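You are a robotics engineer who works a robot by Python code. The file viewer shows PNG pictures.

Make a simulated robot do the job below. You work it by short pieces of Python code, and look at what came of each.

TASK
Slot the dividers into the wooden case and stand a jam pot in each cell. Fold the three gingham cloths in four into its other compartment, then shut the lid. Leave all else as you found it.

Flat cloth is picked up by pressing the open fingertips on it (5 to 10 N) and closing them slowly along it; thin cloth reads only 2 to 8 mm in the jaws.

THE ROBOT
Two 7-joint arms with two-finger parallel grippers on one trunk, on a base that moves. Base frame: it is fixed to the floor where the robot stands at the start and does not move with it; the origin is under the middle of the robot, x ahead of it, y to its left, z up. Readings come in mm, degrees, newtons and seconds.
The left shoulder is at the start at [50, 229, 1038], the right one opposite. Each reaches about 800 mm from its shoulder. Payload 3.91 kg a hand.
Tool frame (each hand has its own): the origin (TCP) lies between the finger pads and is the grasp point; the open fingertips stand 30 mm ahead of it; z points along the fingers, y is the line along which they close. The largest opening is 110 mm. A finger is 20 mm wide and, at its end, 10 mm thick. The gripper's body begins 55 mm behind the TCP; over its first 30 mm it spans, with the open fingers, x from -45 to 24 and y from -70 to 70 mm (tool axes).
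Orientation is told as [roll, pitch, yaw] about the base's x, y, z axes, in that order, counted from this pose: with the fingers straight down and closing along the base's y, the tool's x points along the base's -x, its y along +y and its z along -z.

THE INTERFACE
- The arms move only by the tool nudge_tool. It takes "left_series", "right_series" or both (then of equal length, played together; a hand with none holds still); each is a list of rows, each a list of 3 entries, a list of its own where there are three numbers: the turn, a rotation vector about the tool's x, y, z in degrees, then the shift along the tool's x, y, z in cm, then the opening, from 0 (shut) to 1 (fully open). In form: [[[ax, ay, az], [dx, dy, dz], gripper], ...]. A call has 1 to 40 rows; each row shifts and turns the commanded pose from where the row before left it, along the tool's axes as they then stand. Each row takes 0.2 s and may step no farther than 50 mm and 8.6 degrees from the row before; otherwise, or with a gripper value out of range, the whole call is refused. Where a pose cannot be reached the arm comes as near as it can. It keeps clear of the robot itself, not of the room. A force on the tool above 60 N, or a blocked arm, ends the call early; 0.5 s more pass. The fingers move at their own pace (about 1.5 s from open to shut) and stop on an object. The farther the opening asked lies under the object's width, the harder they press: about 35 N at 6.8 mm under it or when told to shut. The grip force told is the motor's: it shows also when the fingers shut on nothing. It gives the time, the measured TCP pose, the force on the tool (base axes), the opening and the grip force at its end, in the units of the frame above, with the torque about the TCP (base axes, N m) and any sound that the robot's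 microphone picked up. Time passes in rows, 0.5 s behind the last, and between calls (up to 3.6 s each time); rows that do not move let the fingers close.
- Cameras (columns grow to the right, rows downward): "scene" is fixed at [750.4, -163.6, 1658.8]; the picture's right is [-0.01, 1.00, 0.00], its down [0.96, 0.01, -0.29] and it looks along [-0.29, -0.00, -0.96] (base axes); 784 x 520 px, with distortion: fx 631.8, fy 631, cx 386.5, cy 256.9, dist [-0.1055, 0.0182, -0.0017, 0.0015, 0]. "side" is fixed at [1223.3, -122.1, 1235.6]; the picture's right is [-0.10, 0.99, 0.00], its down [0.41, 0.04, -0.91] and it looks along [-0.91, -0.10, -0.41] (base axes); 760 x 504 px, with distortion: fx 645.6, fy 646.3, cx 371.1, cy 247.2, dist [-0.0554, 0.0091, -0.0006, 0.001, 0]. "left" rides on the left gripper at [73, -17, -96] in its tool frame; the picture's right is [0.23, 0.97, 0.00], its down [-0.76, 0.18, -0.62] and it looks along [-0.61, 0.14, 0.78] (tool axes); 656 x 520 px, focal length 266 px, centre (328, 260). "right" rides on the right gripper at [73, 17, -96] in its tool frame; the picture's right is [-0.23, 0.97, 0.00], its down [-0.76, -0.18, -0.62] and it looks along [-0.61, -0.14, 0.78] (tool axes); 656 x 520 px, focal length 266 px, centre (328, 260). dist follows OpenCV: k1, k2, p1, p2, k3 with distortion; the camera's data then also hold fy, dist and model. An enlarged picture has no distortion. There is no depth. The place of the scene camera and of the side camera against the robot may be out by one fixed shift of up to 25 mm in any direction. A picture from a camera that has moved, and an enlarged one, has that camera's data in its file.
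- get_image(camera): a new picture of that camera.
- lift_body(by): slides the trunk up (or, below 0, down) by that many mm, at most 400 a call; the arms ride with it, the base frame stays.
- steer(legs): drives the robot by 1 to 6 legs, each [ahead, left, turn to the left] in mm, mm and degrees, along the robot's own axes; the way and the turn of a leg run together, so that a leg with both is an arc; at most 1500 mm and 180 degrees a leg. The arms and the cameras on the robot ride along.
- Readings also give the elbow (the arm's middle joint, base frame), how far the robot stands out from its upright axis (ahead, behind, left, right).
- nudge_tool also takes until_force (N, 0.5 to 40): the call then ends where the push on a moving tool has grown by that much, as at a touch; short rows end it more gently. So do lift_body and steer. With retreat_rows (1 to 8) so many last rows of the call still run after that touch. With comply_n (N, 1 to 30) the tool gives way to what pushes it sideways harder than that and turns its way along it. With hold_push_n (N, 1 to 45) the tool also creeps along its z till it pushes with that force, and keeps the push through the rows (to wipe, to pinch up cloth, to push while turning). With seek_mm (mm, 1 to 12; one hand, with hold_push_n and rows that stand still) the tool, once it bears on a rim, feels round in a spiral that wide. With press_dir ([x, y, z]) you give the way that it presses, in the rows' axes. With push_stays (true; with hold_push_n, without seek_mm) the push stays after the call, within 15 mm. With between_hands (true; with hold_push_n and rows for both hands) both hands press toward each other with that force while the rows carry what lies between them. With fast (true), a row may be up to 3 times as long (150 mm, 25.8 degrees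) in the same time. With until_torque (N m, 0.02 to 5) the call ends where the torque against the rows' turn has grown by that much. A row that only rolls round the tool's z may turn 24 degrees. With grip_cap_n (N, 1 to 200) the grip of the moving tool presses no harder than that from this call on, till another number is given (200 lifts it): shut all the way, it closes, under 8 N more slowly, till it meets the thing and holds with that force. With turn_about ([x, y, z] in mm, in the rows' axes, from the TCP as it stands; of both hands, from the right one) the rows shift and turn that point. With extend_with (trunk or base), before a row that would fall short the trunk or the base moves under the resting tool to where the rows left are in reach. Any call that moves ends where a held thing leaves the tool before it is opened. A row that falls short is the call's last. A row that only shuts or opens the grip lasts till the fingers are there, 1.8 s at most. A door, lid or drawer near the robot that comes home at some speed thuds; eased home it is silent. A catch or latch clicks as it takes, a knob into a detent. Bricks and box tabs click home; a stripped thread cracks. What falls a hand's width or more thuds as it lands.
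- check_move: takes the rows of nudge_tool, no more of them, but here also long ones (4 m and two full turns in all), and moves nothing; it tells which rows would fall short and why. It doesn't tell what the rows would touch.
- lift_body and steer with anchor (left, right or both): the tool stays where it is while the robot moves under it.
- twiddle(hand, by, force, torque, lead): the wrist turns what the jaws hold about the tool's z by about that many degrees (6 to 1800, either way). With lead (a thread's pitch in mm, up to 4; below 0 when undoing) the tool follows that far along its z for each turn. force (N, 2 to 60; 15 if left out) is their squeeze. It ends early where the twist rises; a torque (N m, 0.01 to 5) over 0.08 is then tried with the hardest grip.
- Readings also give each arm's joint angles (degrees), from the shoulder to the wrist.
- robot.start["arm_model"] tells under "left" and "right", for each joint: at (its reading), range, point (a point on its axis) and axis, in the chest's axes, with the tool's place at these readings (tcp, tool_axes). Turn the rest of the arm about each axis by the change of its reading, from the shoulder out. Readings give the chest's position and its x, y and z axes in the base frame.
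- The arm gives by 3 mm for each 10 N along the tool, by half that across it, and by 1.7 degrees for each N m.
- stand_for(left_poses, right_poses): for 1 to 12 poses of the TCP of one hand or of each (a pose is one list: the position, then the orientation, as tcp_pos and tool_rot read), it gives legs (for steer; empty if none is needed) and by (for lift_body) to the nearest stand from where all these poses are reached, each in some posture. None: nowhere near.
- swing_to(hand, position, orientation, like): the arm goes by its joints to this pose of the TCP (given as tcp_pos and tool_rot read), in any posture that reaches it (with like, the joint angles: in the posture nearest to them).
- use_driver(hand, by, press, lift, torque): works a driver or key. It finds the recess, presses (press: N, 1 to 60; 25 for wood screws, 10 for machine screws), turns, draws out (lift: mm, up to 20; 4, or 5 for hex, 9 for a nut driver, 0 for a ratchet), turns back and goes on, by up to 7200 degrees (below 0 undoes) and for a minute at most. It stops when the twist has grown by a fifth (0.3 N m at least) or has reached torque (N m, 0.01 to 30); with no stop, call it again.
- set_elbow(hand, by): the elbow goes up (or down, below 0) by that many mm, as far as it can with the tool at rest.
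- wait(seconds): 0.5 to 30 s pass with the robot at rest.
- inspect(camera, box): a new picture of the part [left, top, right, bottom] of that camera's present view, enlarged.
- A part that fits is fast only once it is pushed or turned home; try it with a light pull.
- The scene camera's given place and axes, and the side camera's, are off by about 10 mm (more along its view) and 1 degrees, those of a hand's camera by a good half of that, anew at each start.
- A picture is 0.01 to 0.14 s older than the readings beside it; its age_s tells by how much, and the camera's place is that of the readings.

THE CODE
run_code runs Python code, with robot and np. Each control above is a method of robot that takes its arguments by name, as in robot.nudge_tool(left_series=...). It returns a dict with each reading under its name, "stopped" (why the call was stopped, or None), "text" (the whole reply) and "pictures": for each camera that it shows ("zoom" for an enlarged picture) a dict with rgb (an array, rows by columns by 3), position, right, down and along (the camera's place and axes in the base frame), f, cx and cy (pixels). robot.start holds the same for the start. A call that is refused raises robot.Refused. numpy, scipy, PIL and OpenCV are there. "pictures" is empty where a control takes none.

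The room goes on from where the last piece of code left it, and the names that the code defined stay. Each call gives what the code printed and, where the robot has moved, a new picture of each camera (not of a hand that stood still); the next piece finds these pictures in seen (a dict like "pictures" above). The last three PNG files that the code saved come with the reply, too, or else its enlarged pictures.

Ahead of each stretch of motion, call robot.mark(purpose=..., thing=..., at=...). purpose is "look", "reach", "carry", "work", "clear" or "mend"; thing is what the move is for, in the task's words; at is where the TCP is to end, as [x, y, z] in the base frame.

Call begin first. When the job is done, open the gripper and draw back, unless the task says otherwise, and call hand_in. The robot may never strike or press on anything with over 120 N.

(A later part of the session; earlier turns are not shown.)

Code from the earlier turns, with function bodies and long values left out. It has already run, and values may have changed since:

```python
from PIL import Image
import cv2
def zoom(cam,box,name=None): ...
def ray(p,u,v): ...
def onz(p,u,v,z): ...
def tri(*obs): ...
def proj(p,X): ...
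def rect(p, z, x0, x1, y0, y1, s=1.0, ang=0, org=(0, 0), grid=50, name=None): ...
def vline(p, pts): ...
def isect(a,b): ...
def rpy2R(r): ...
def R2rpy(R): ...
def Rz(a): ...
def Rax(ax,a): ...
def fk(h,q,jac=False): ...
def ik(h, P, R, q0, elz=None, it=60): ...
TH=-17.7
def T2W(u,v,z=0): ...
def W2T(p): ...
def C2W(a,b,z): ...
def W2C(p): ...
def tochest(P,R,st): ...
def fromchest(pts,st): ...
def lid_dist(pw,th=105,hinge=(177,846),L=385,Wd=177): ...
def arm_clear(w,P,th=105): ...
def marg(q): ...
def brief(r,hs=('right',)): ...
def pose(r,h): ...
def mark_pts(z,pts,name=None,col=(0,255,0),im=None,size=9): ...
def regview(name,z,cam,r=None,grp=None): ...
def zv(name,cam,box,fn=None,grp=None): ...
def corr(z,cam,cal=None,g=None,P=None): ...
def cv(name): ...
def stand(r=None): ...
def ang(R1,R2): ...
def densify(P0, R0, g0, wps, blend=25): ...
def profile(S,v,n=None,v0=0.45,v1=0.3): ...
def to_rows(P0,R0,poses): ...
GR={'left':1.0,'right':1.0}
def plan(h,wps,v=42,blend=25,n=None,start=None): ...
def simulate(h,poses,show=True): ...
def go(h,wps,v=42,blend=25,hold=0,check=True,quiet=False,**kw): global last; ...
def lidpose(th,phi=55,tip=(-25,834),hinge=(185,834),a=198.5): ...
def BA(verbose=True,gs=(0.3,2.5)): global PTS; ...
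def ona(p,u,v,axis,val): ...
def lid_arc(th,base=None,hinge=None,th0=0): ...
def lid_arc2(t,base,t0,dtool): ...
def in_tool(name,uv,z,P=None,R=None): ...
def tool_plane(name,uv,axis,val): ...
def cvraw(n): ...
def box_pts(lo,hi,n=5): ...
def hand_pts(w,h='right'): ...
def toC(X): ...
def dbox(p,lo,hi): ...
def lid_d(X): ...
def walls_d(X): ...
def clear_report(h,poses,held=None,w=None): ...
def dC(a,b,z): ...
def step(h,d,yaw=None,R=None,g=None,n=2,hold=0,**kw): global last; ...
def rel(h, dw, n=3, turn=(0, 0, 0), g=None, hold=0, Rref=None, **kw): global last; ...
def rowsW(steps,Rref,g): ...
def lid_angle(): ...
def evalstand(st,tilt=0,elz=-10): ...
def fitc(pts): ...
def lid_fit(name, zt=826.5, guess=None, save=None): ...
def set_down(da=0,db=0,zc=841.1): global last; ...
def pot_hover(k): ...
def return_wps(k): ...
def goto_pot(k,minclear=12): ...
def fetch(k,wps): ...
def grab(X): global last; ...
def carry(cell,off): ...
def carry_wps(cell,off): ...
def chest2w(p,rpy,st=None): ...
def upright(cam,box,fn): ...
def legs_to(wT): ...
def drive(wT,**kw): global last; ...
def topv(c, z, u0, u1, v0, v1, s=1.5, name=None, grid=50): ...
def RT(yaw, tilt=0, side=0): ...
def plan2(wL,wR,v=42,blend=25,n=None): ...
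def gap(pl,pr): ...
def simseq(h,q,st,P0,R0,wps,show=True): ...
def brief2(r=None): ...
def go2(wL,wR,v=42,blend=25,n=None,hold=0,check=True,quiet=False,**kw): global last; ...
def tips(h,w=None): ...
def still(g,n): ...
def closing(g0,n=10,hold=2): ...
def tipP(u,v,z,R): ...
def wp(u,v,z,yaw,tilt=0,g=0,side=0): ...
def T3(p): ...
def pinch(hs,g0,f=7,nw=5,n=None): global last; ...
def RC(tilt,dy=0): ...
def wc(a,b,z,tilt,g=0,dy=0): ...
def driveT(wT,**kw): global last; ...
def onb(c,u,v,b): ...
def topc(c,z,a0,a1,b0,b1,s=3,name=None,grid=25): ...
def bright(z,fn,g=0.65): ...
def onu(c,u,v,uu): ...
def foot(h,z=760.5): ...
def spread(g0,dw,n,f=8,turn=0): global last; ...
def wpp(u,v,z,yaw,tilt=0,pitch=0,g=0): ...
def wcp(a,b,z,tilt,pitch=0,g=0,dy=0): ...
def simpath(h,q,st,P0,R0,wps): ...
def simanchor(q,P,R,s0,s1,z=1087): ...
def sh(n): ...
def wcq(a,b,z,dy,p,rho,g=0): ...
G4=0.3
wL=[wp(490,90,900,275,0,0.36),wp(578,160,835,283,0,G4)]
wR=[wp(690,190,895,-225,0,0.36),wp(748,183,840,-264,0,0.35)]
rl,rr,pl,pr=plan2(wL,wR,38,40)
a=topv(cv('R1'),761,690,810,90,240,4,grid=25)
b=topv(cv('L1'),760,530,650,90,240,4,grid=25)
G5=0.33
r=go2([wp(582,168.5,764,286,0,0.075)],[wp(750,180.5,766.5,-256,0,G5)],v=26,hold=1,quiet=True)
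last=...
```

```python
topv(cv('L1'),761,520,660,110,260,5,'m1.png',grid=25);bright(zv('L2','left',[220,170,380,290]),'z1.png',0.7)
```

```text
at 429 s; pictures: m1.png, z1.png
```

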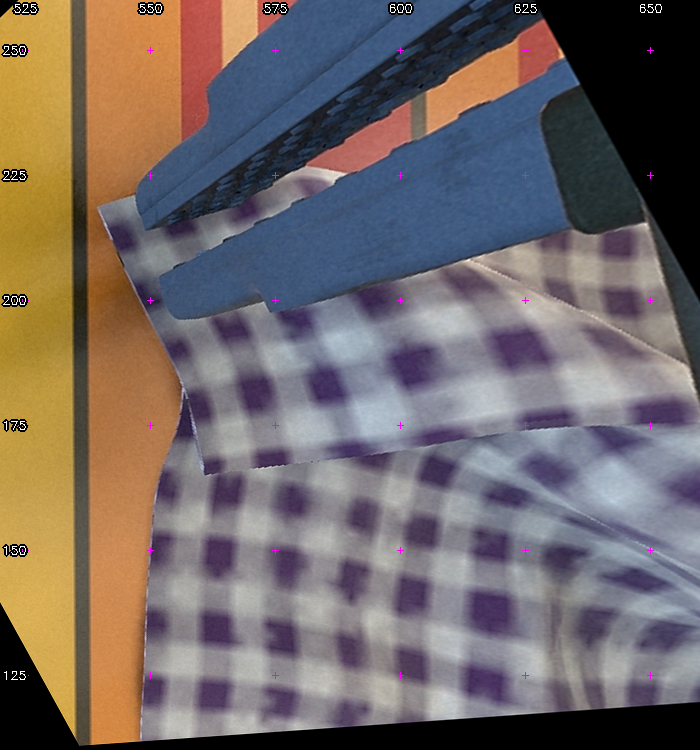

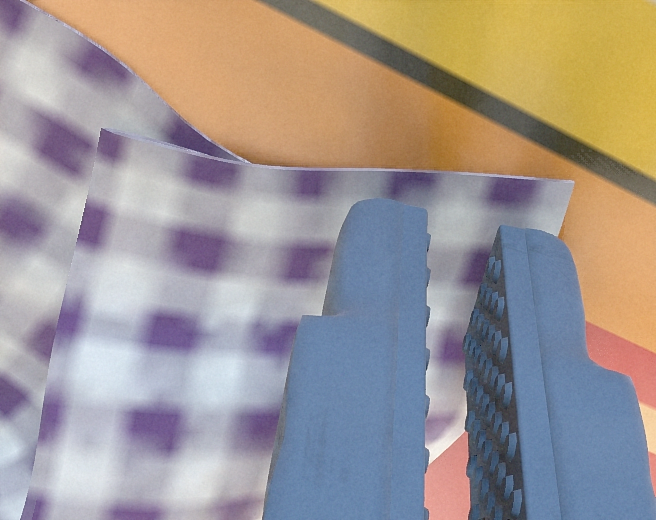

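```python
import inspect as _ins
print(last['text'][:1500])
r=robot.get_image(camera='left'); r2=robot.get_image(camera='right')
from PIL import Image
Image.fromarray(r['pictures']['left']['rgb']).save('l.png'); Image.fromarray(r2['pictures']['right']['rgb']).save('r.png')
```

```text
t: 428.9
left_tcp_pos: [897.1, -697.9, 788.0]
left_tool_rot: [0.1, -0.1, -1.8]
left_force: [-1.4, -0.9, 6.7]
left_moment: [-0.14, -0.03, 0.0]
left_grip_width: 8.4
left_grasp_force: 0.8
left_joint angles: [77.5, 12.9, -88.8, 55.1, -99.1, 81.6, 148.2]
left_elbow: [650.0, -861.9, 1023.0]
right_tcp_pos: [1066.9, -785.4, 790.1]
right_tool_rot: [-0.2, -0.2, 176.0]
right_force: [1.3, -1.1, 7.4]
right_moment: [-0.04, 0.1, 0.01]
right_grip_width: 2.1
right_grasp_force: 10.0
right_joint angles: [72.8, 18.9, -81.8, 68.8, -105.9, 86.2, 125.8]
right_elbow: [1208.9, -1050.1, 1004.0]
left joints allow a turn about the tool's z of: [320.0, -20.0]
right joints allow a turn about the tool's z of: [50.0, -300.0]
trunk travel left (down, up): [-309.0, 194.0]
robot x, y, heading: [813.0, -1278.5, 72.9]
stands out: [640.0, 300.0, 340.0, 380.0]
chest position: [811.8, -1280.2, 1089.4]
chest axes: [[0.2976, 0.9547, 0.0016], [-0.9547, 0.2976, 0.0], [-0.0005, -0.0015, 1.0]]
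stops so far: 3
at 429 s; pictures: l.png, r.png
```

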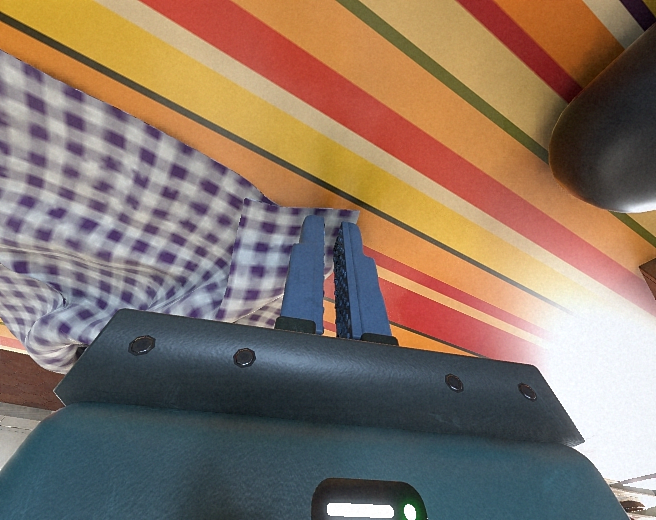

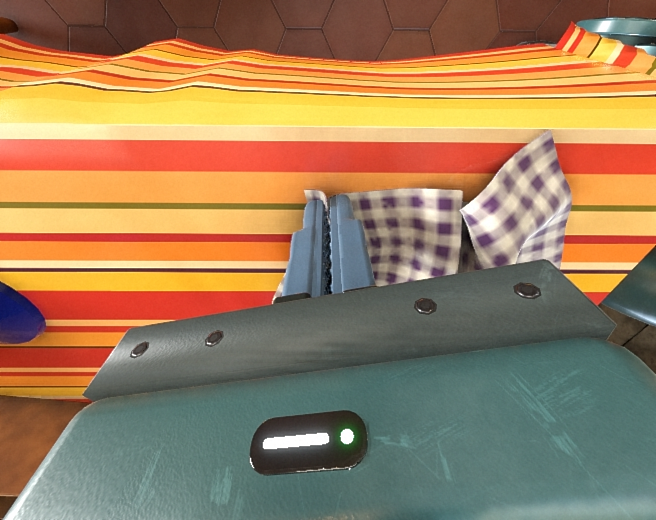

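```python
z=zv('pl10','left',[150,120,420,340],'a.png')
c=cv('pl10')
topv(c,759,500,680,90,270,s=4.5,name='b.png',grid=20)
z=zv('pl10w','left',[0,0,656,520])
c2=cv('pl10w')
topv(c2,759,460,820,-60,320,s=2.2,name='c.png',grid=50)
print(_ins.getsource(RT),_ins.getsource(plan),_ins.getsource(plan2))
```

```text
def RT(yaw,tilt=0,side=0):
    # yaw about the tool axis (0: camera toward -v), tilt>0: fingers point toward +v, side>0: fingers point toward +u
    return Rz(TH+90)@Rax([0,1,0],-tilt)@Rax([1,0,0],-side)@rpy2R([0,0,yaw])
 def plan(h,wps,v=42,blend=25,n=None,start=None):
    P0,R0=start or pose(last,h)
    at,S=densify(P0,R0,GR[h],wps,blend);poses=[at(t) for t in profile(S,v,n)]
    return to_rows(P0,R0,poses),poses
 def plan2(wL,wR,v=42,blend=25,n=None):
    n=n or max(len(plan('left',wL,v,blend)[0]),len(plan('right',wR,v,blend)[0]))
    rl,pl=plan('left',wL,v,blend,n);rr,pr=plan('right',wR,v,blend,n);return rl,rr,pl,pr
at 429 s; pictures: a.png, b.png, c.png
```

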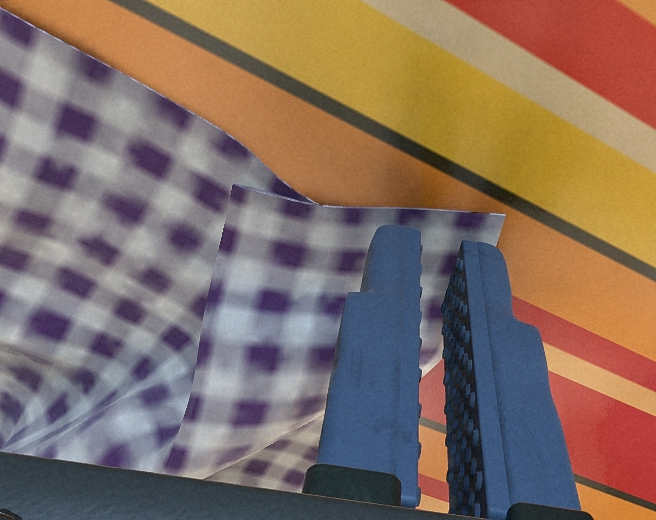

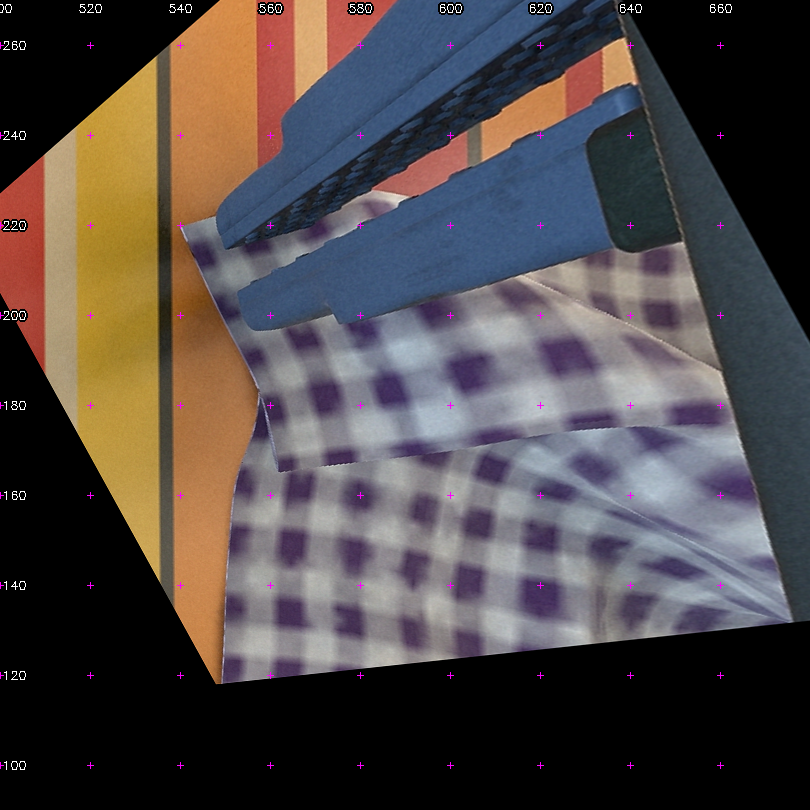

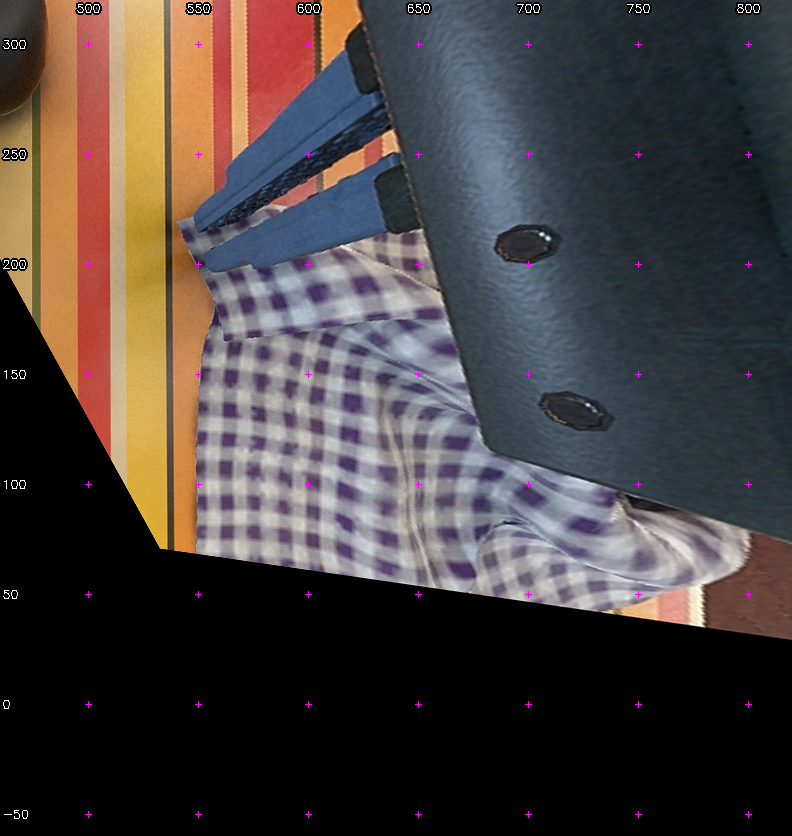

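```python
robot.mark(purpose='work',thing='purple gingham cloth',at=[float(x) for x in T2W(568,188,788)])
g=54/110
R=RT(286);print((Rz(-TH)@R).round(3))
r=go('left',[wp(562,210,770,286,0,0.14),wp(568,188,771,286,0,g),wp(568,188,765,286,0,g)],v=10,blend=4,hold=2,quiet=True)
brief2()
z=zv('pl11','left',[150,120,420,340],'a.png')
c=cv('pl11')
im=topv(c,759,500,680,90,270,s=4.5,grid=20)
F=foot('left',759)
for p in F:
    t=W2T(p);cv2.circle(im,(int((t[0]-500)*4.5),int((270-t[1])*4.5)),3,(255,0,0),-1)
Image.fromarray(im).save('b.png')
```

```text
[[-0.961 -0.276  0.   ]
 [-0.276  0.961  0.   ]
 [ 0.     0.    -1.   ]]
t=430.7 stopped=None baseT=[ 657.4 -366. ] hd=90.6 chestz=1089.4
 left: T=[567.4 188.  792. ] tip=[567.5 188.  762. ] z=[0.002, -0.001, -1.0] x=[-0.96, -0.281, -0.002] F=[-0.4 -0.3  0. ] w=54.2 g=0.0
    q=[77.5, 16.3, -89.1, 64.6, -99.6, 82.5, 154.7] elb=[ 358.  -22. 1024.]
 right: T=[749.3 181.2 790.1] tip=[749.2 181.2 760.1] z=[-0.004, 0.001, -1.0] x=[0.972, 0.237, -0.003] F=[ 1.7 -1.7  8.9] w=2.1 g=10.5
    q=[72.9, 18.9, -81.8, 68.7, -105.9, 86.3, 125.9] elb=[ 965.  -28. 1004.]
  left joints allow a turn about the tool's z of: [320.0, -20.0] | stops so far: 3
at 431 s; pictures: scene, left, side, a.png, b.png
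```

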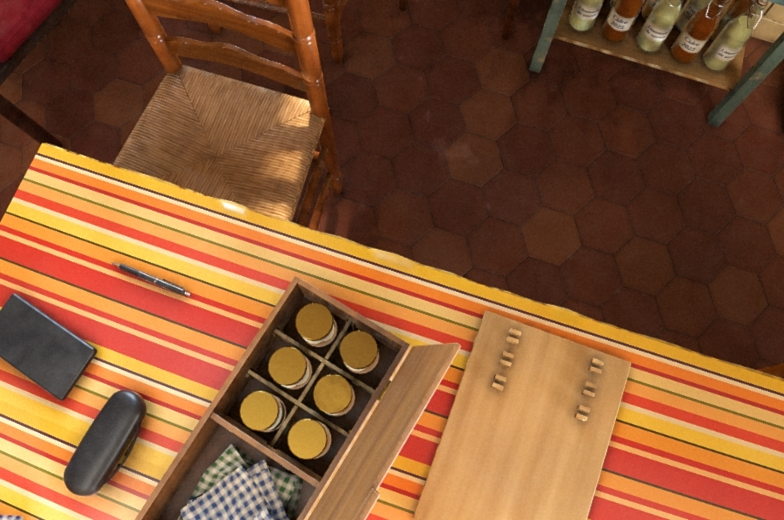

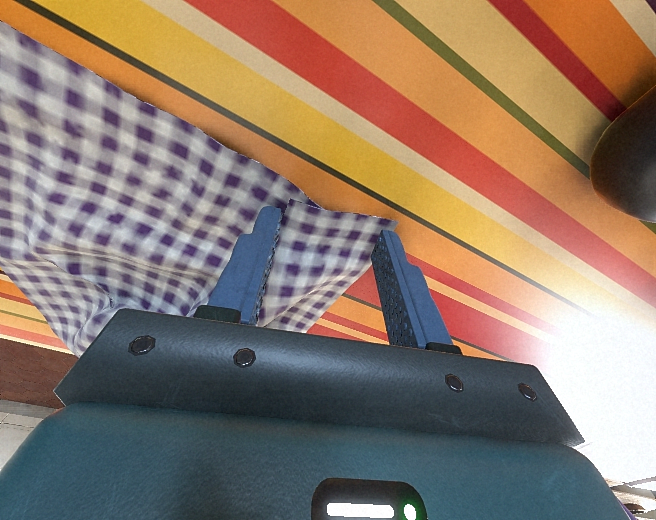

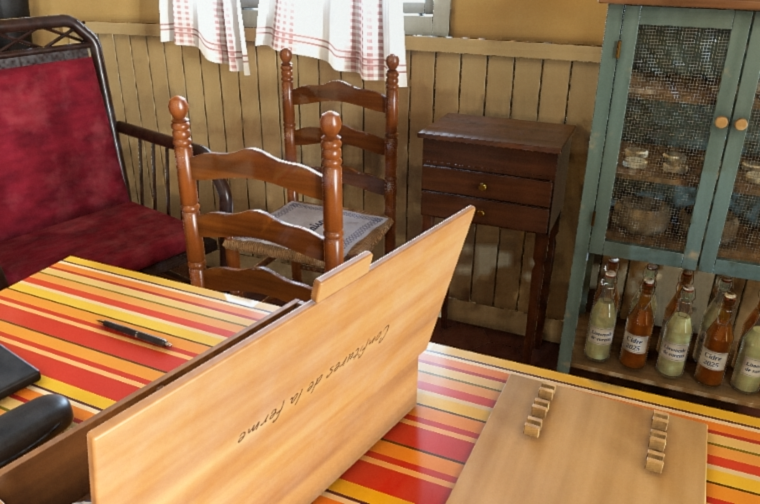

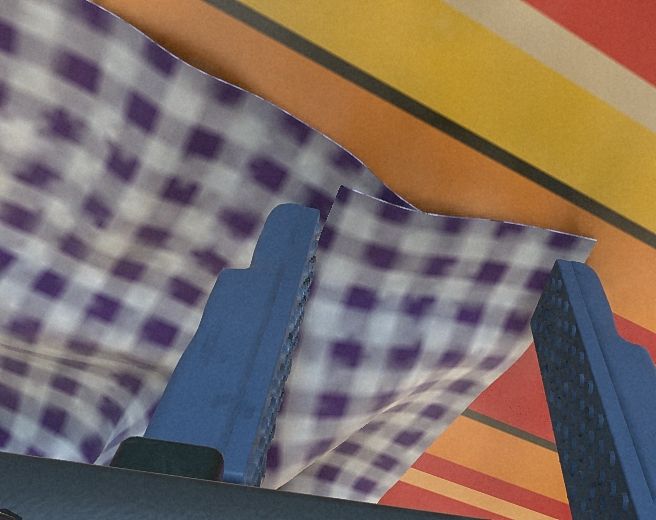

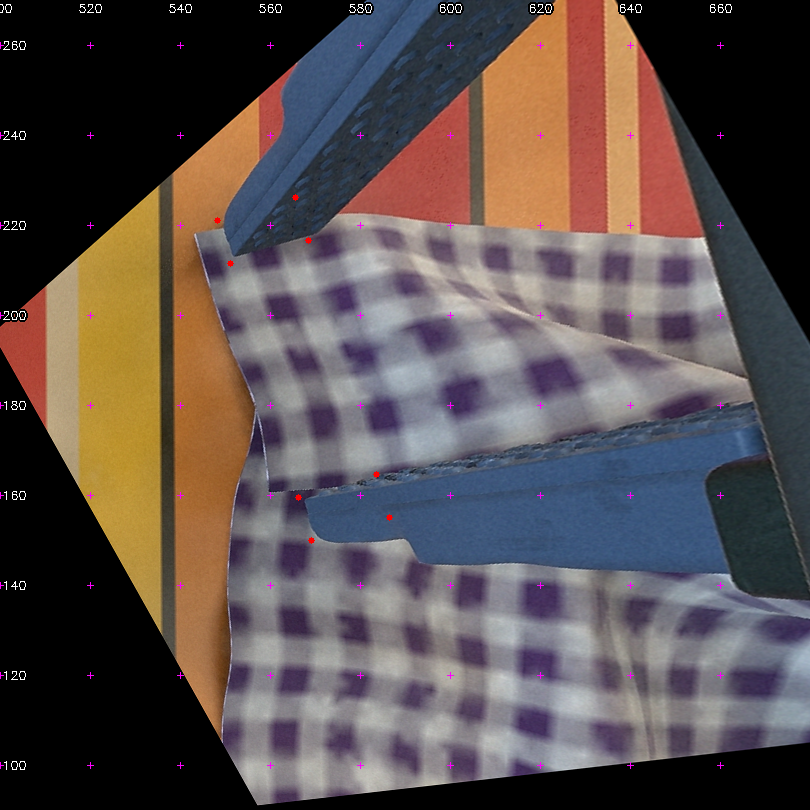

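```python
g=55/110
r=go('left',[wp(569,184,763.5,286,0,g)],v=5,blend=2,hold=0,quiet=True)
R=pose(last,'left')[1];n=12;dw=48
d=R.T@(Rz(TH)@np.array([4,10,0]))/10/n
rows=still(g,5)+[[[0,0,0],[float(x) for x in d],float(g+dw/110*(i+1)/n)] for i in range(n)]+still(g+dw/110,1)
last=robot.nudge_tool(left_series=rows,hold_push_n=7);GR['left']=g+dw/110
brief2()
z=zv('pl12','left',[120,90,480,370],'a.png')
c=cv('pl12')
im=topv(c,759,500,680,100,280,s=4.5,grid=20)
F=foot('left',759)
for p in F:
    t=W2T(p);cv2.circle(im,(int((t[0]-500)*4.5),int((280-t[1])*4.5)),3,(255,0,0),-1)
Image.fromarray(im).save('b.png')
```

```text
t=435.4 stopped=None baseT=[ 657.4 -366. ] hd=90.6 chestz=1089.4
 left: T=[572.5 193.6 787.9] tip=[572.4 193.6 757.9] z=[-0.003, -0.003, -1.0] x=[-0.962, -0.274, 0.003] F=[-1.9 -1.9  7. ] w=102.9 g=0.1
    q=[77.2, 14.2, -89.2, 61.2, -99.7, 82.3, 153.1] elb=[ 369.  -21. 1022.]
 right: T=[749.3 181.1 790.1] tip=[749.2 181.2 760.1] z=[-0.004, 0.003, -1.0] x=[0.972, 0.237, -0.003] F=[ 1.4 -1.   8.1] w=2.1 g=10.0
    q=[72.8, 18.9, -81.8, 68.7, -105.9, 86.2, 125.8] elb=[ 965.  -28. 1004.]
  left joints allow a turn about the tool's z of: [320.0, -20.0] | stops so far: 3
at 435 s; pictures: scene, left, side, a.png, b.png
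```

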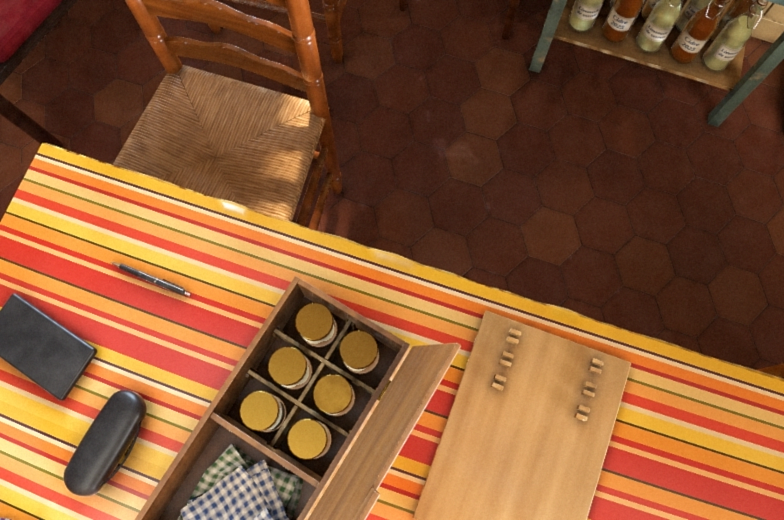

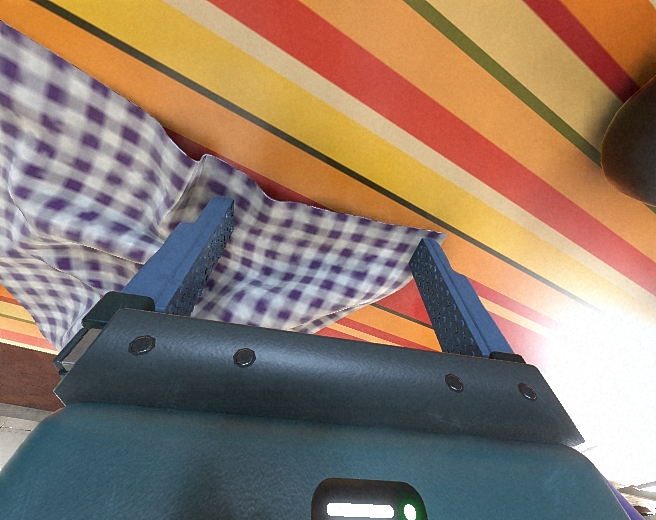

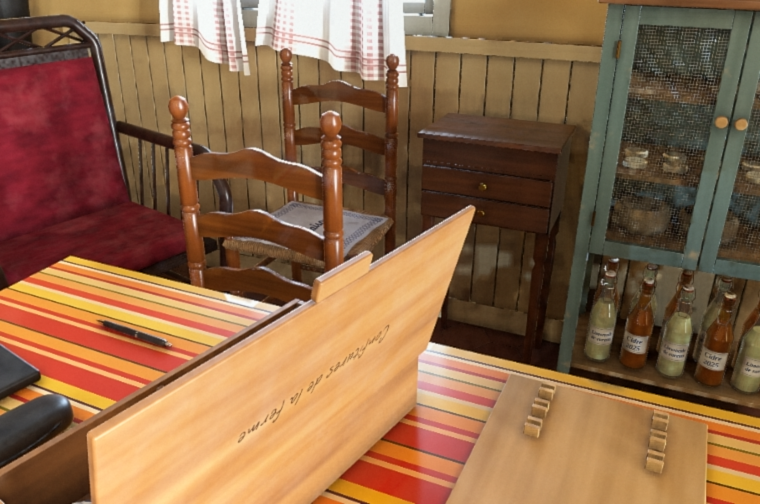

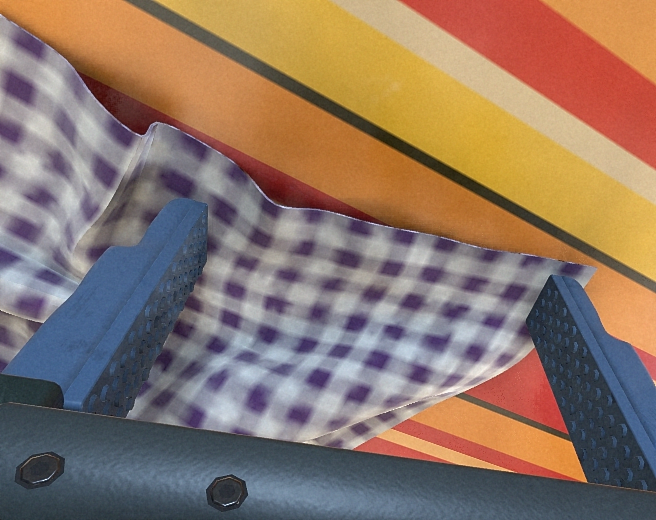

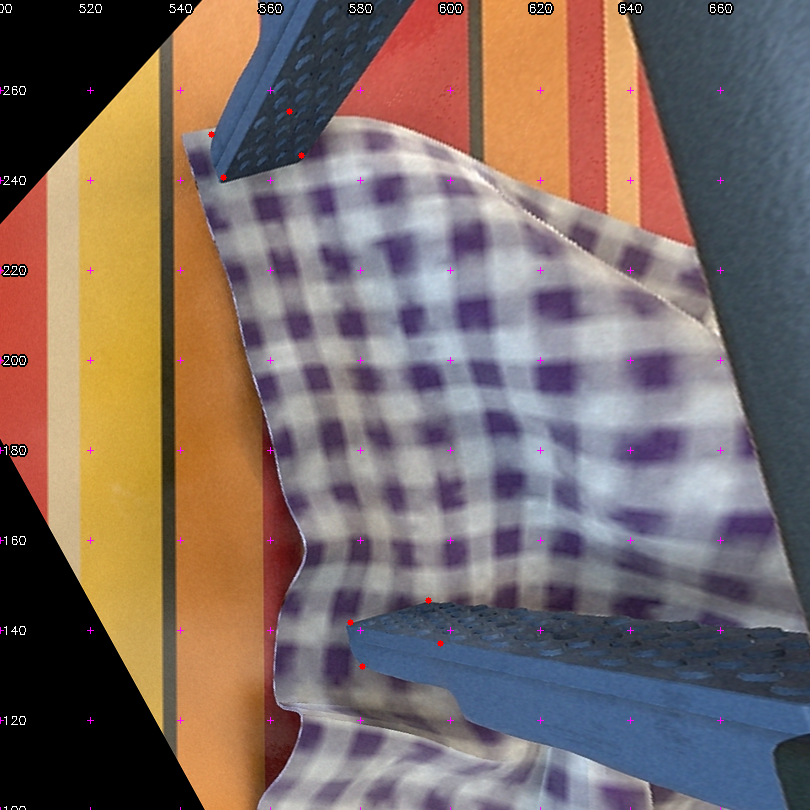

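```python
robot.mark(purpose='reach',thing='purple gingham cloth',at=[float(x) for x in T2W(564.5,227.5,789)])
g=36/110;g0=GR['left']
r=go('left',[wp(572.4,193.6,774,286,0,g0),wp(565,226,775,286,0,g),wp(564.5,227.5,767,286,0,g)],v=9,blend=4,hold=2,quiet=True)
brief2()
z=zv('pl13','left',[150,120,420,340],'a.png')
c=cv('pl13')
im=topv(c,759,500,680,100,280,s=4.5,grid=20)
F=foot('left',759)
for p in F:
    t=W2T(p);cv2.circle(im,(int((t[0]-500)*4.5),int((280-t[1])*4.5)),3,(255,0,0),-1)
Image.fromarray(im).save('b.png')
```

```text
t=437.7 stopped=None baseT=[ 657.4 -366. ] hd=90.6 chestz=1089.4
 left: T=[564.4 227.5 794.5] tip=[564.4 227.6 764.5] z=[0.0, 0.006, -1.0] x=[-0.961, -0.276, -0.002] F=[-0.4 -0.3  0. ] w=36.4 g=0.1
    q=[78.3, 9.8, -88.2, 48.9, -98.7, 82.0, 145.1] elb=[ 392.  -16. 1027.]
 right: T=[749.3 181.2 790.1] tip=[749.2 181.2 760.1] z=[-0.004, 0.001, -1.0] x=[0.972, 0.237, -0.003] F=[ 1.6 -1.8  8.7] w=2.1 g=10.0
    q=[72.9, 18.9, -81.8, 68.7, -105.9, 86.3, 125.9] elb=[ 965.  -28. 1004.]
  left joints allow a turn about the tool's z of: [310.0, -30.0] | stops so far: 3
at 438 s; pictures: scene, left, side, a.png, b.png
```

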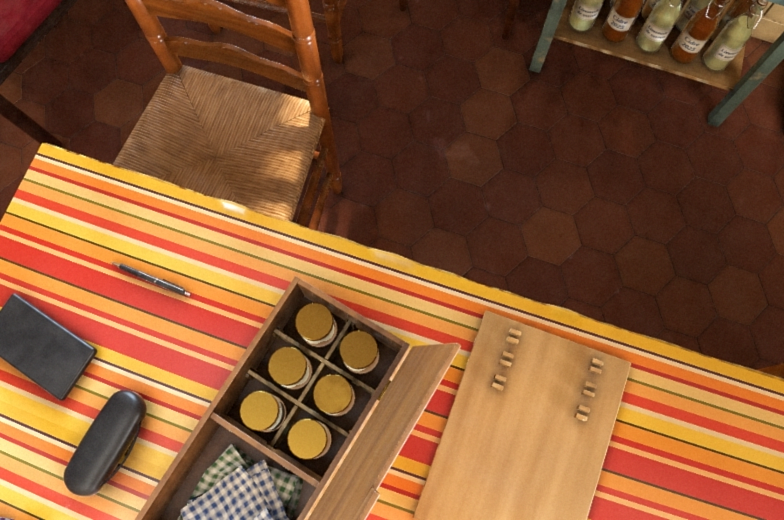

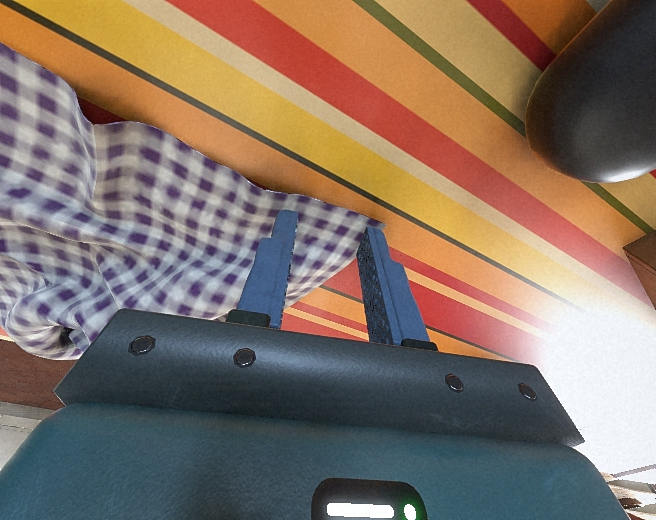

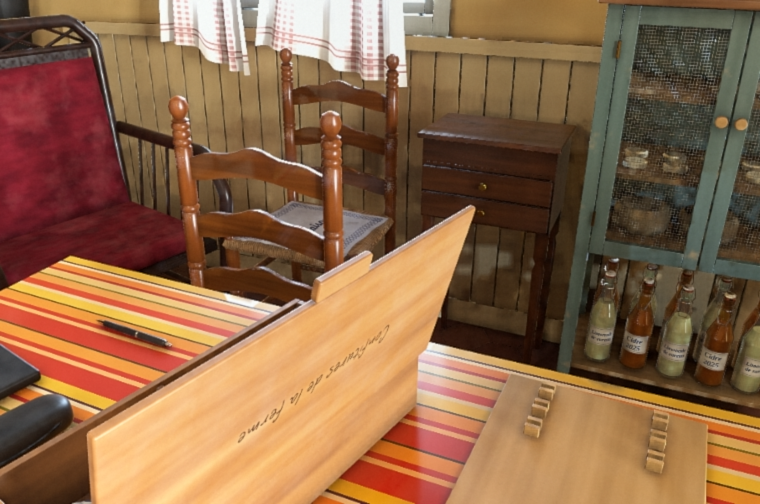

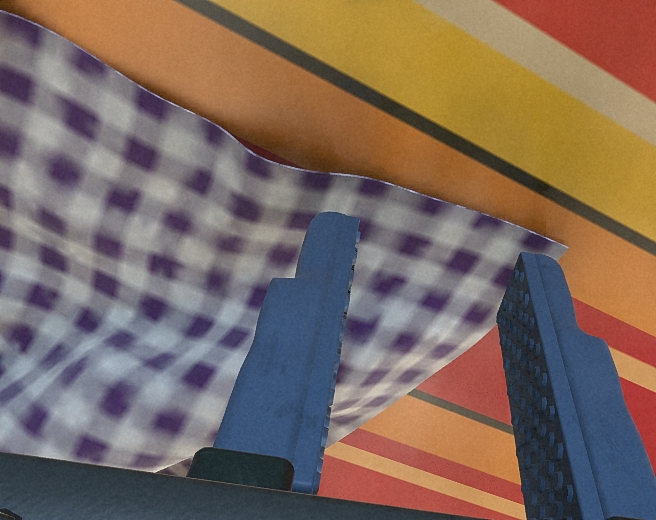

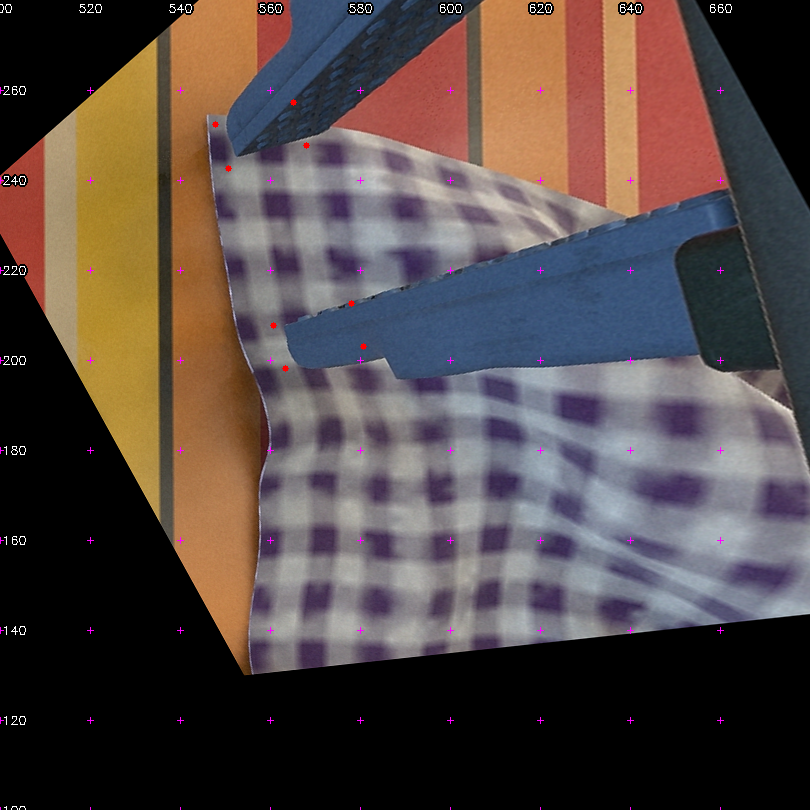

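```python
g=36/110
r=go('left',[wp(565,227,763,279,0,g)],v=8,blend=2,quiet=True)
pinch(['left'],g,7)
z=zv('pl14','left',[150,120,420,340],'a.png')
c=cv('pl14')
im=topv(c,759,500,680,100,280,s=4.5,grid=20,name='b.png')
```

```text
t=445.9 stopped=None baseT=[ 657.4 -366. ] hd=90.6 chestz=1089.4
 left: T=[565.4 228.  787.8] tip=[565.5 228.  757.8] z=[0.002, 0.0, -1.0] x=[-0.988, -0.153, -0.002] F=[-1.5 -0.   7.4] w=2.1 g=35.0
    q=[77.8, 8.8, -88.5, 46.9, -98.5, 81.5, 137.0] elb=[ 398.  -16. 1024.]
 right: T=[749.3 181.1 790.1] tip=[749.2 181.2 760.1] z=[-0.004, 0.003, -1.0] x=[0.972, 0.237, -0.003] F=[ 1.4 -1.2  7.9] w=2.1 g=9.9
    q=[72.8, 18.9, -81.8, 68.7, -105.9, 86.2, 125.8] elb=[ 965.  -28. 1004.]
  left joints allow a turn about the tool's z of: [310.0, -30.0] | stops so far: 3
at 446 s; pictures: scene, left, side, a.png, b.png
```

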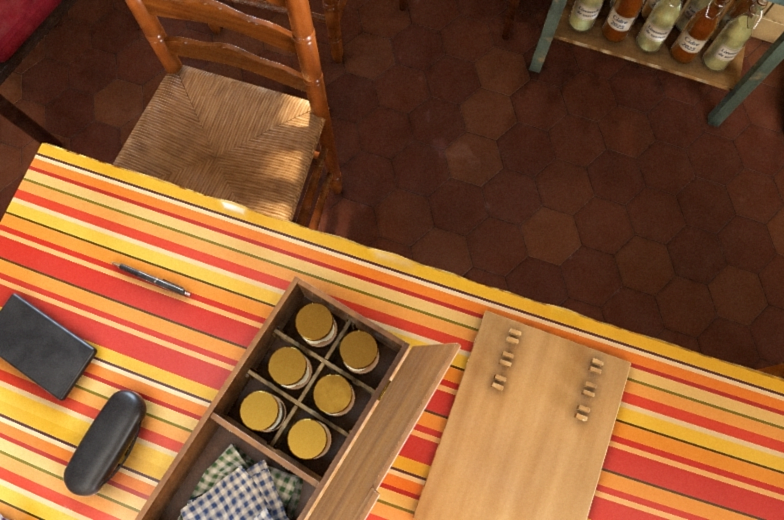

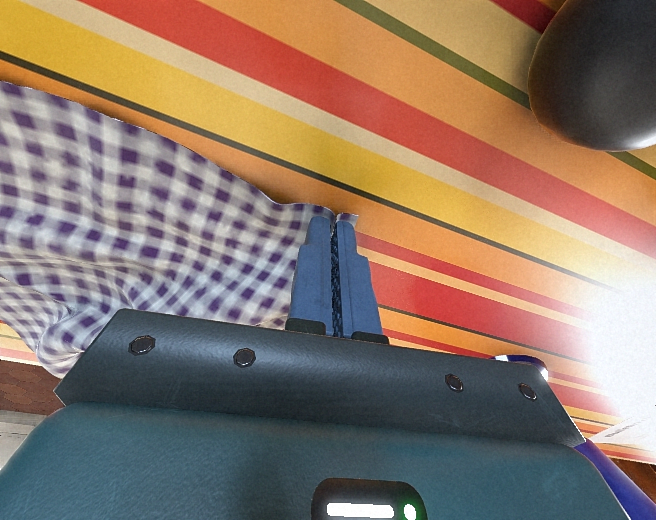

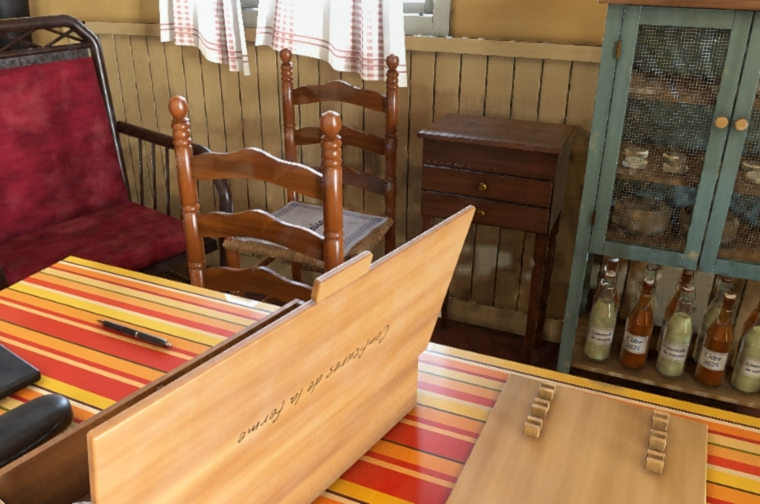

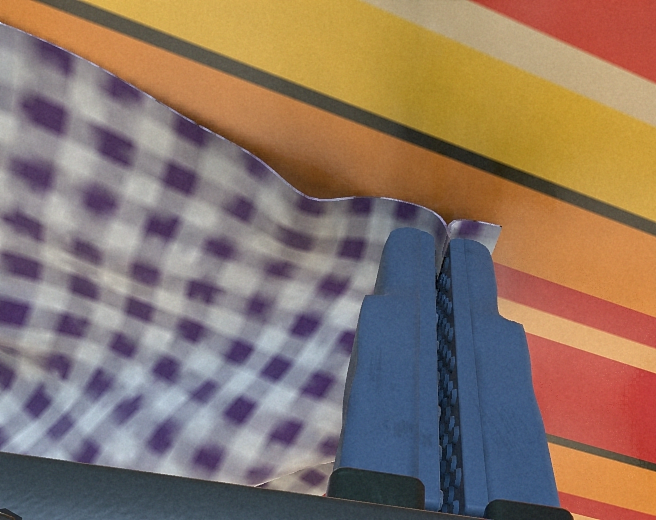

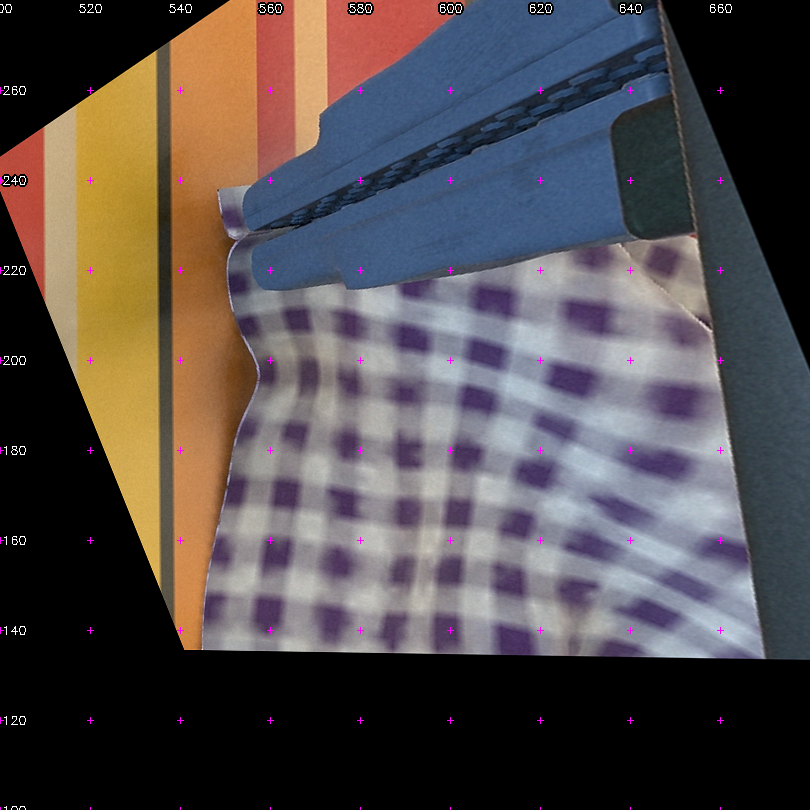

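```python
wL=[wp(558,224,800,277,3),wp(535,208,920,272,14),wp(525,204,1005,270,22)]
wR=[wp(750,188,802,-259,3),wp(750,206,922,-267,14),wp(750,210,1007,-270,22)]
rl,rr,pl,pr=plan2(wL,wR,30,25)
print(len(rl),gap(pl,pr))
print(robot.check_move(left_series=rl,right_series=rr)['text'])
st=stand()
for h,w in (('left',wL),('right',wR)):
    P0,R0=pose(last,h)
    try: print(h,simpath(h,np.array(last[h+'_joint angles']),st,P0,R0,w))
    except Exception as e: print(e)
```

```text
11 [85, 89, 95, 102, 109, 115, 120, 124, 127, 130, 131]
every row is in reach
left (array([  99.457,   29.937,  -81.797,   87.551, -100.797,   91.185,  146.156]), np.float64(0.01610169020483967), array([[  79.685,   11.528,  -88.278,   52.715,  -98.82 ,   82.449,  138.897],
       [  81.516,   14.174,  -87.943,   57.932,  -99.033,   83.434,  140.482],
       [  84.117,   17.968,  -87.465,   65.455,  -99.659,   84.466,  142.874],
       [  86.726,   21.171,  -86.781,   71.654, -100.115,   85.575,  144.481],
       [  89.341,   23.947,  -85.922,   76.848, -100.399,   86.738,  145.474],
       [  91.961,   26.381,  -84.91 ,   81.207, -100.514,   87.931,  145.948],
       [  94.459,   27.772,  -83.93 ,   83.837, -100.676,   89.039,  146.335],
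       [  96.958,   28.952,  -82.887,   85.942, -100.763,   90.13 ,  146.398],
       [  99.457,   29.937,  -81.797,   87.551, -100.797,   91.185,  146.156]]))
right (array([  93.538,   23.93 ,  -72.753,   84.34 , -107.955,   97.609,  147.232]), np.float64(0.0037461940567194425), array([[  74.597,   20.012,  -81.041,   71.017, -105.944,   87.508,  128.34 ],
       [  76.358,   20.648,  -80.326,   72.796, -105.933,   88.841,  130.595],
       [  78.74 ,   21.788,  -79.217,   75.834, -106.27 ,   90.133,  134.121],
       [  81.185,   22.588,  -78.091,   78.194, -106.586,   91.465,  137.308],
       [  83.696,   23.08 ,  -76.971,   79.928, -106.902,   92.821,  140.174],
       [  86.273,   23.288,  -75.877,   81.071, -107.236,   94.179,  142.732],
       [  88.638,   23.716,  -74.814,   82.645, -107.453,   95.357,  144.497],
       [  91.061,   23.924,  -73.767,   83.728, -107.685,   96.506,  145.995],
       [  93.538,   23.93 ,  -72.753,   84.34 , -107.955,   97.609,  147.232]]))
at 446 s; pictures: scene, side
```

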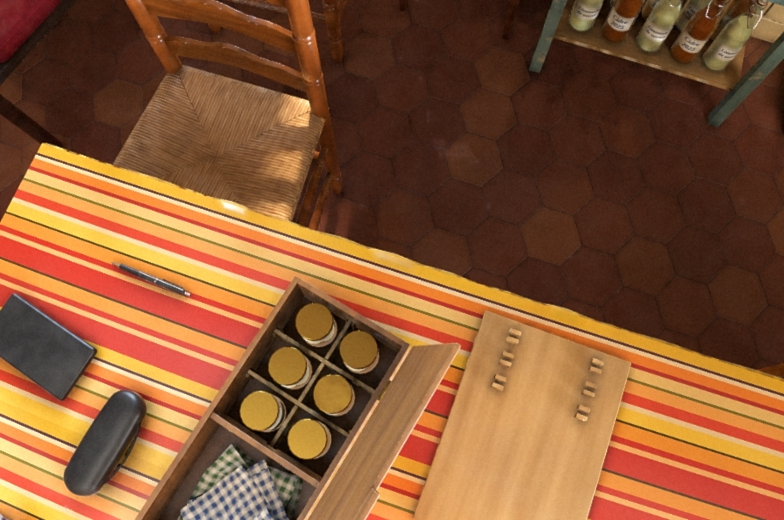

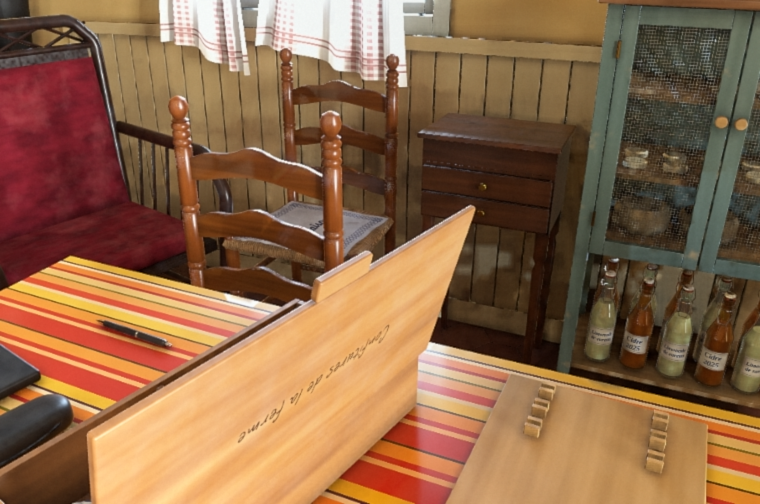

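```python
robot.mark(purpose='work',thing='purple gingham cloth',at=[float(x) for x in wR[-1][0]])
r=go2(wL,wR,v=30,blend=25,hold=2)
zv('pl15','left',[0,0,656,520],'a.png');zv('pr15','right',[0,0,656,520],'b.png');
```

```text
t=448.6 stopped=None baseT=[ 657.4 -366. ] hd=90.6 chestz=1089.3
 left: T=[ 524.8  192.7 1029.5] tip=[ 524.6  203.8 1001.6] z=[-0.005, 0.37, -0.929] x=[-1.0, -0.009, 0.002] F=[-0.3 -0.4 -0.2] w=2.1 g=35.5
    q=[98.6, 30.3, -81.1, 88.2, -101.4, 91.9, 146.9] elb=[ 286.  -45. 1134.]
 right: T=[ 749.6  198.9 1030.4] tip=[ 749.7  210.  1002.5] z=[0.002, 0.368, -0.93] x=[1.0, 0.007, 0.005] F=[ 0.6 -0.1 -0.6] w=2.1 g=9.8
    q=[92.9, 23.5, -72.5, 84.3, -108.3, 97.8, 146.8] elb=[ 990.  -23. 1110.]
  left joints allow a turn about the tool's z of: [320.0, -20.0] | right joints allow a turn about the tool's z of: [30.0, -320.0] | stops so far: 3
at 449 s; pictures: scene, right, left, side, a.png, b.png
```

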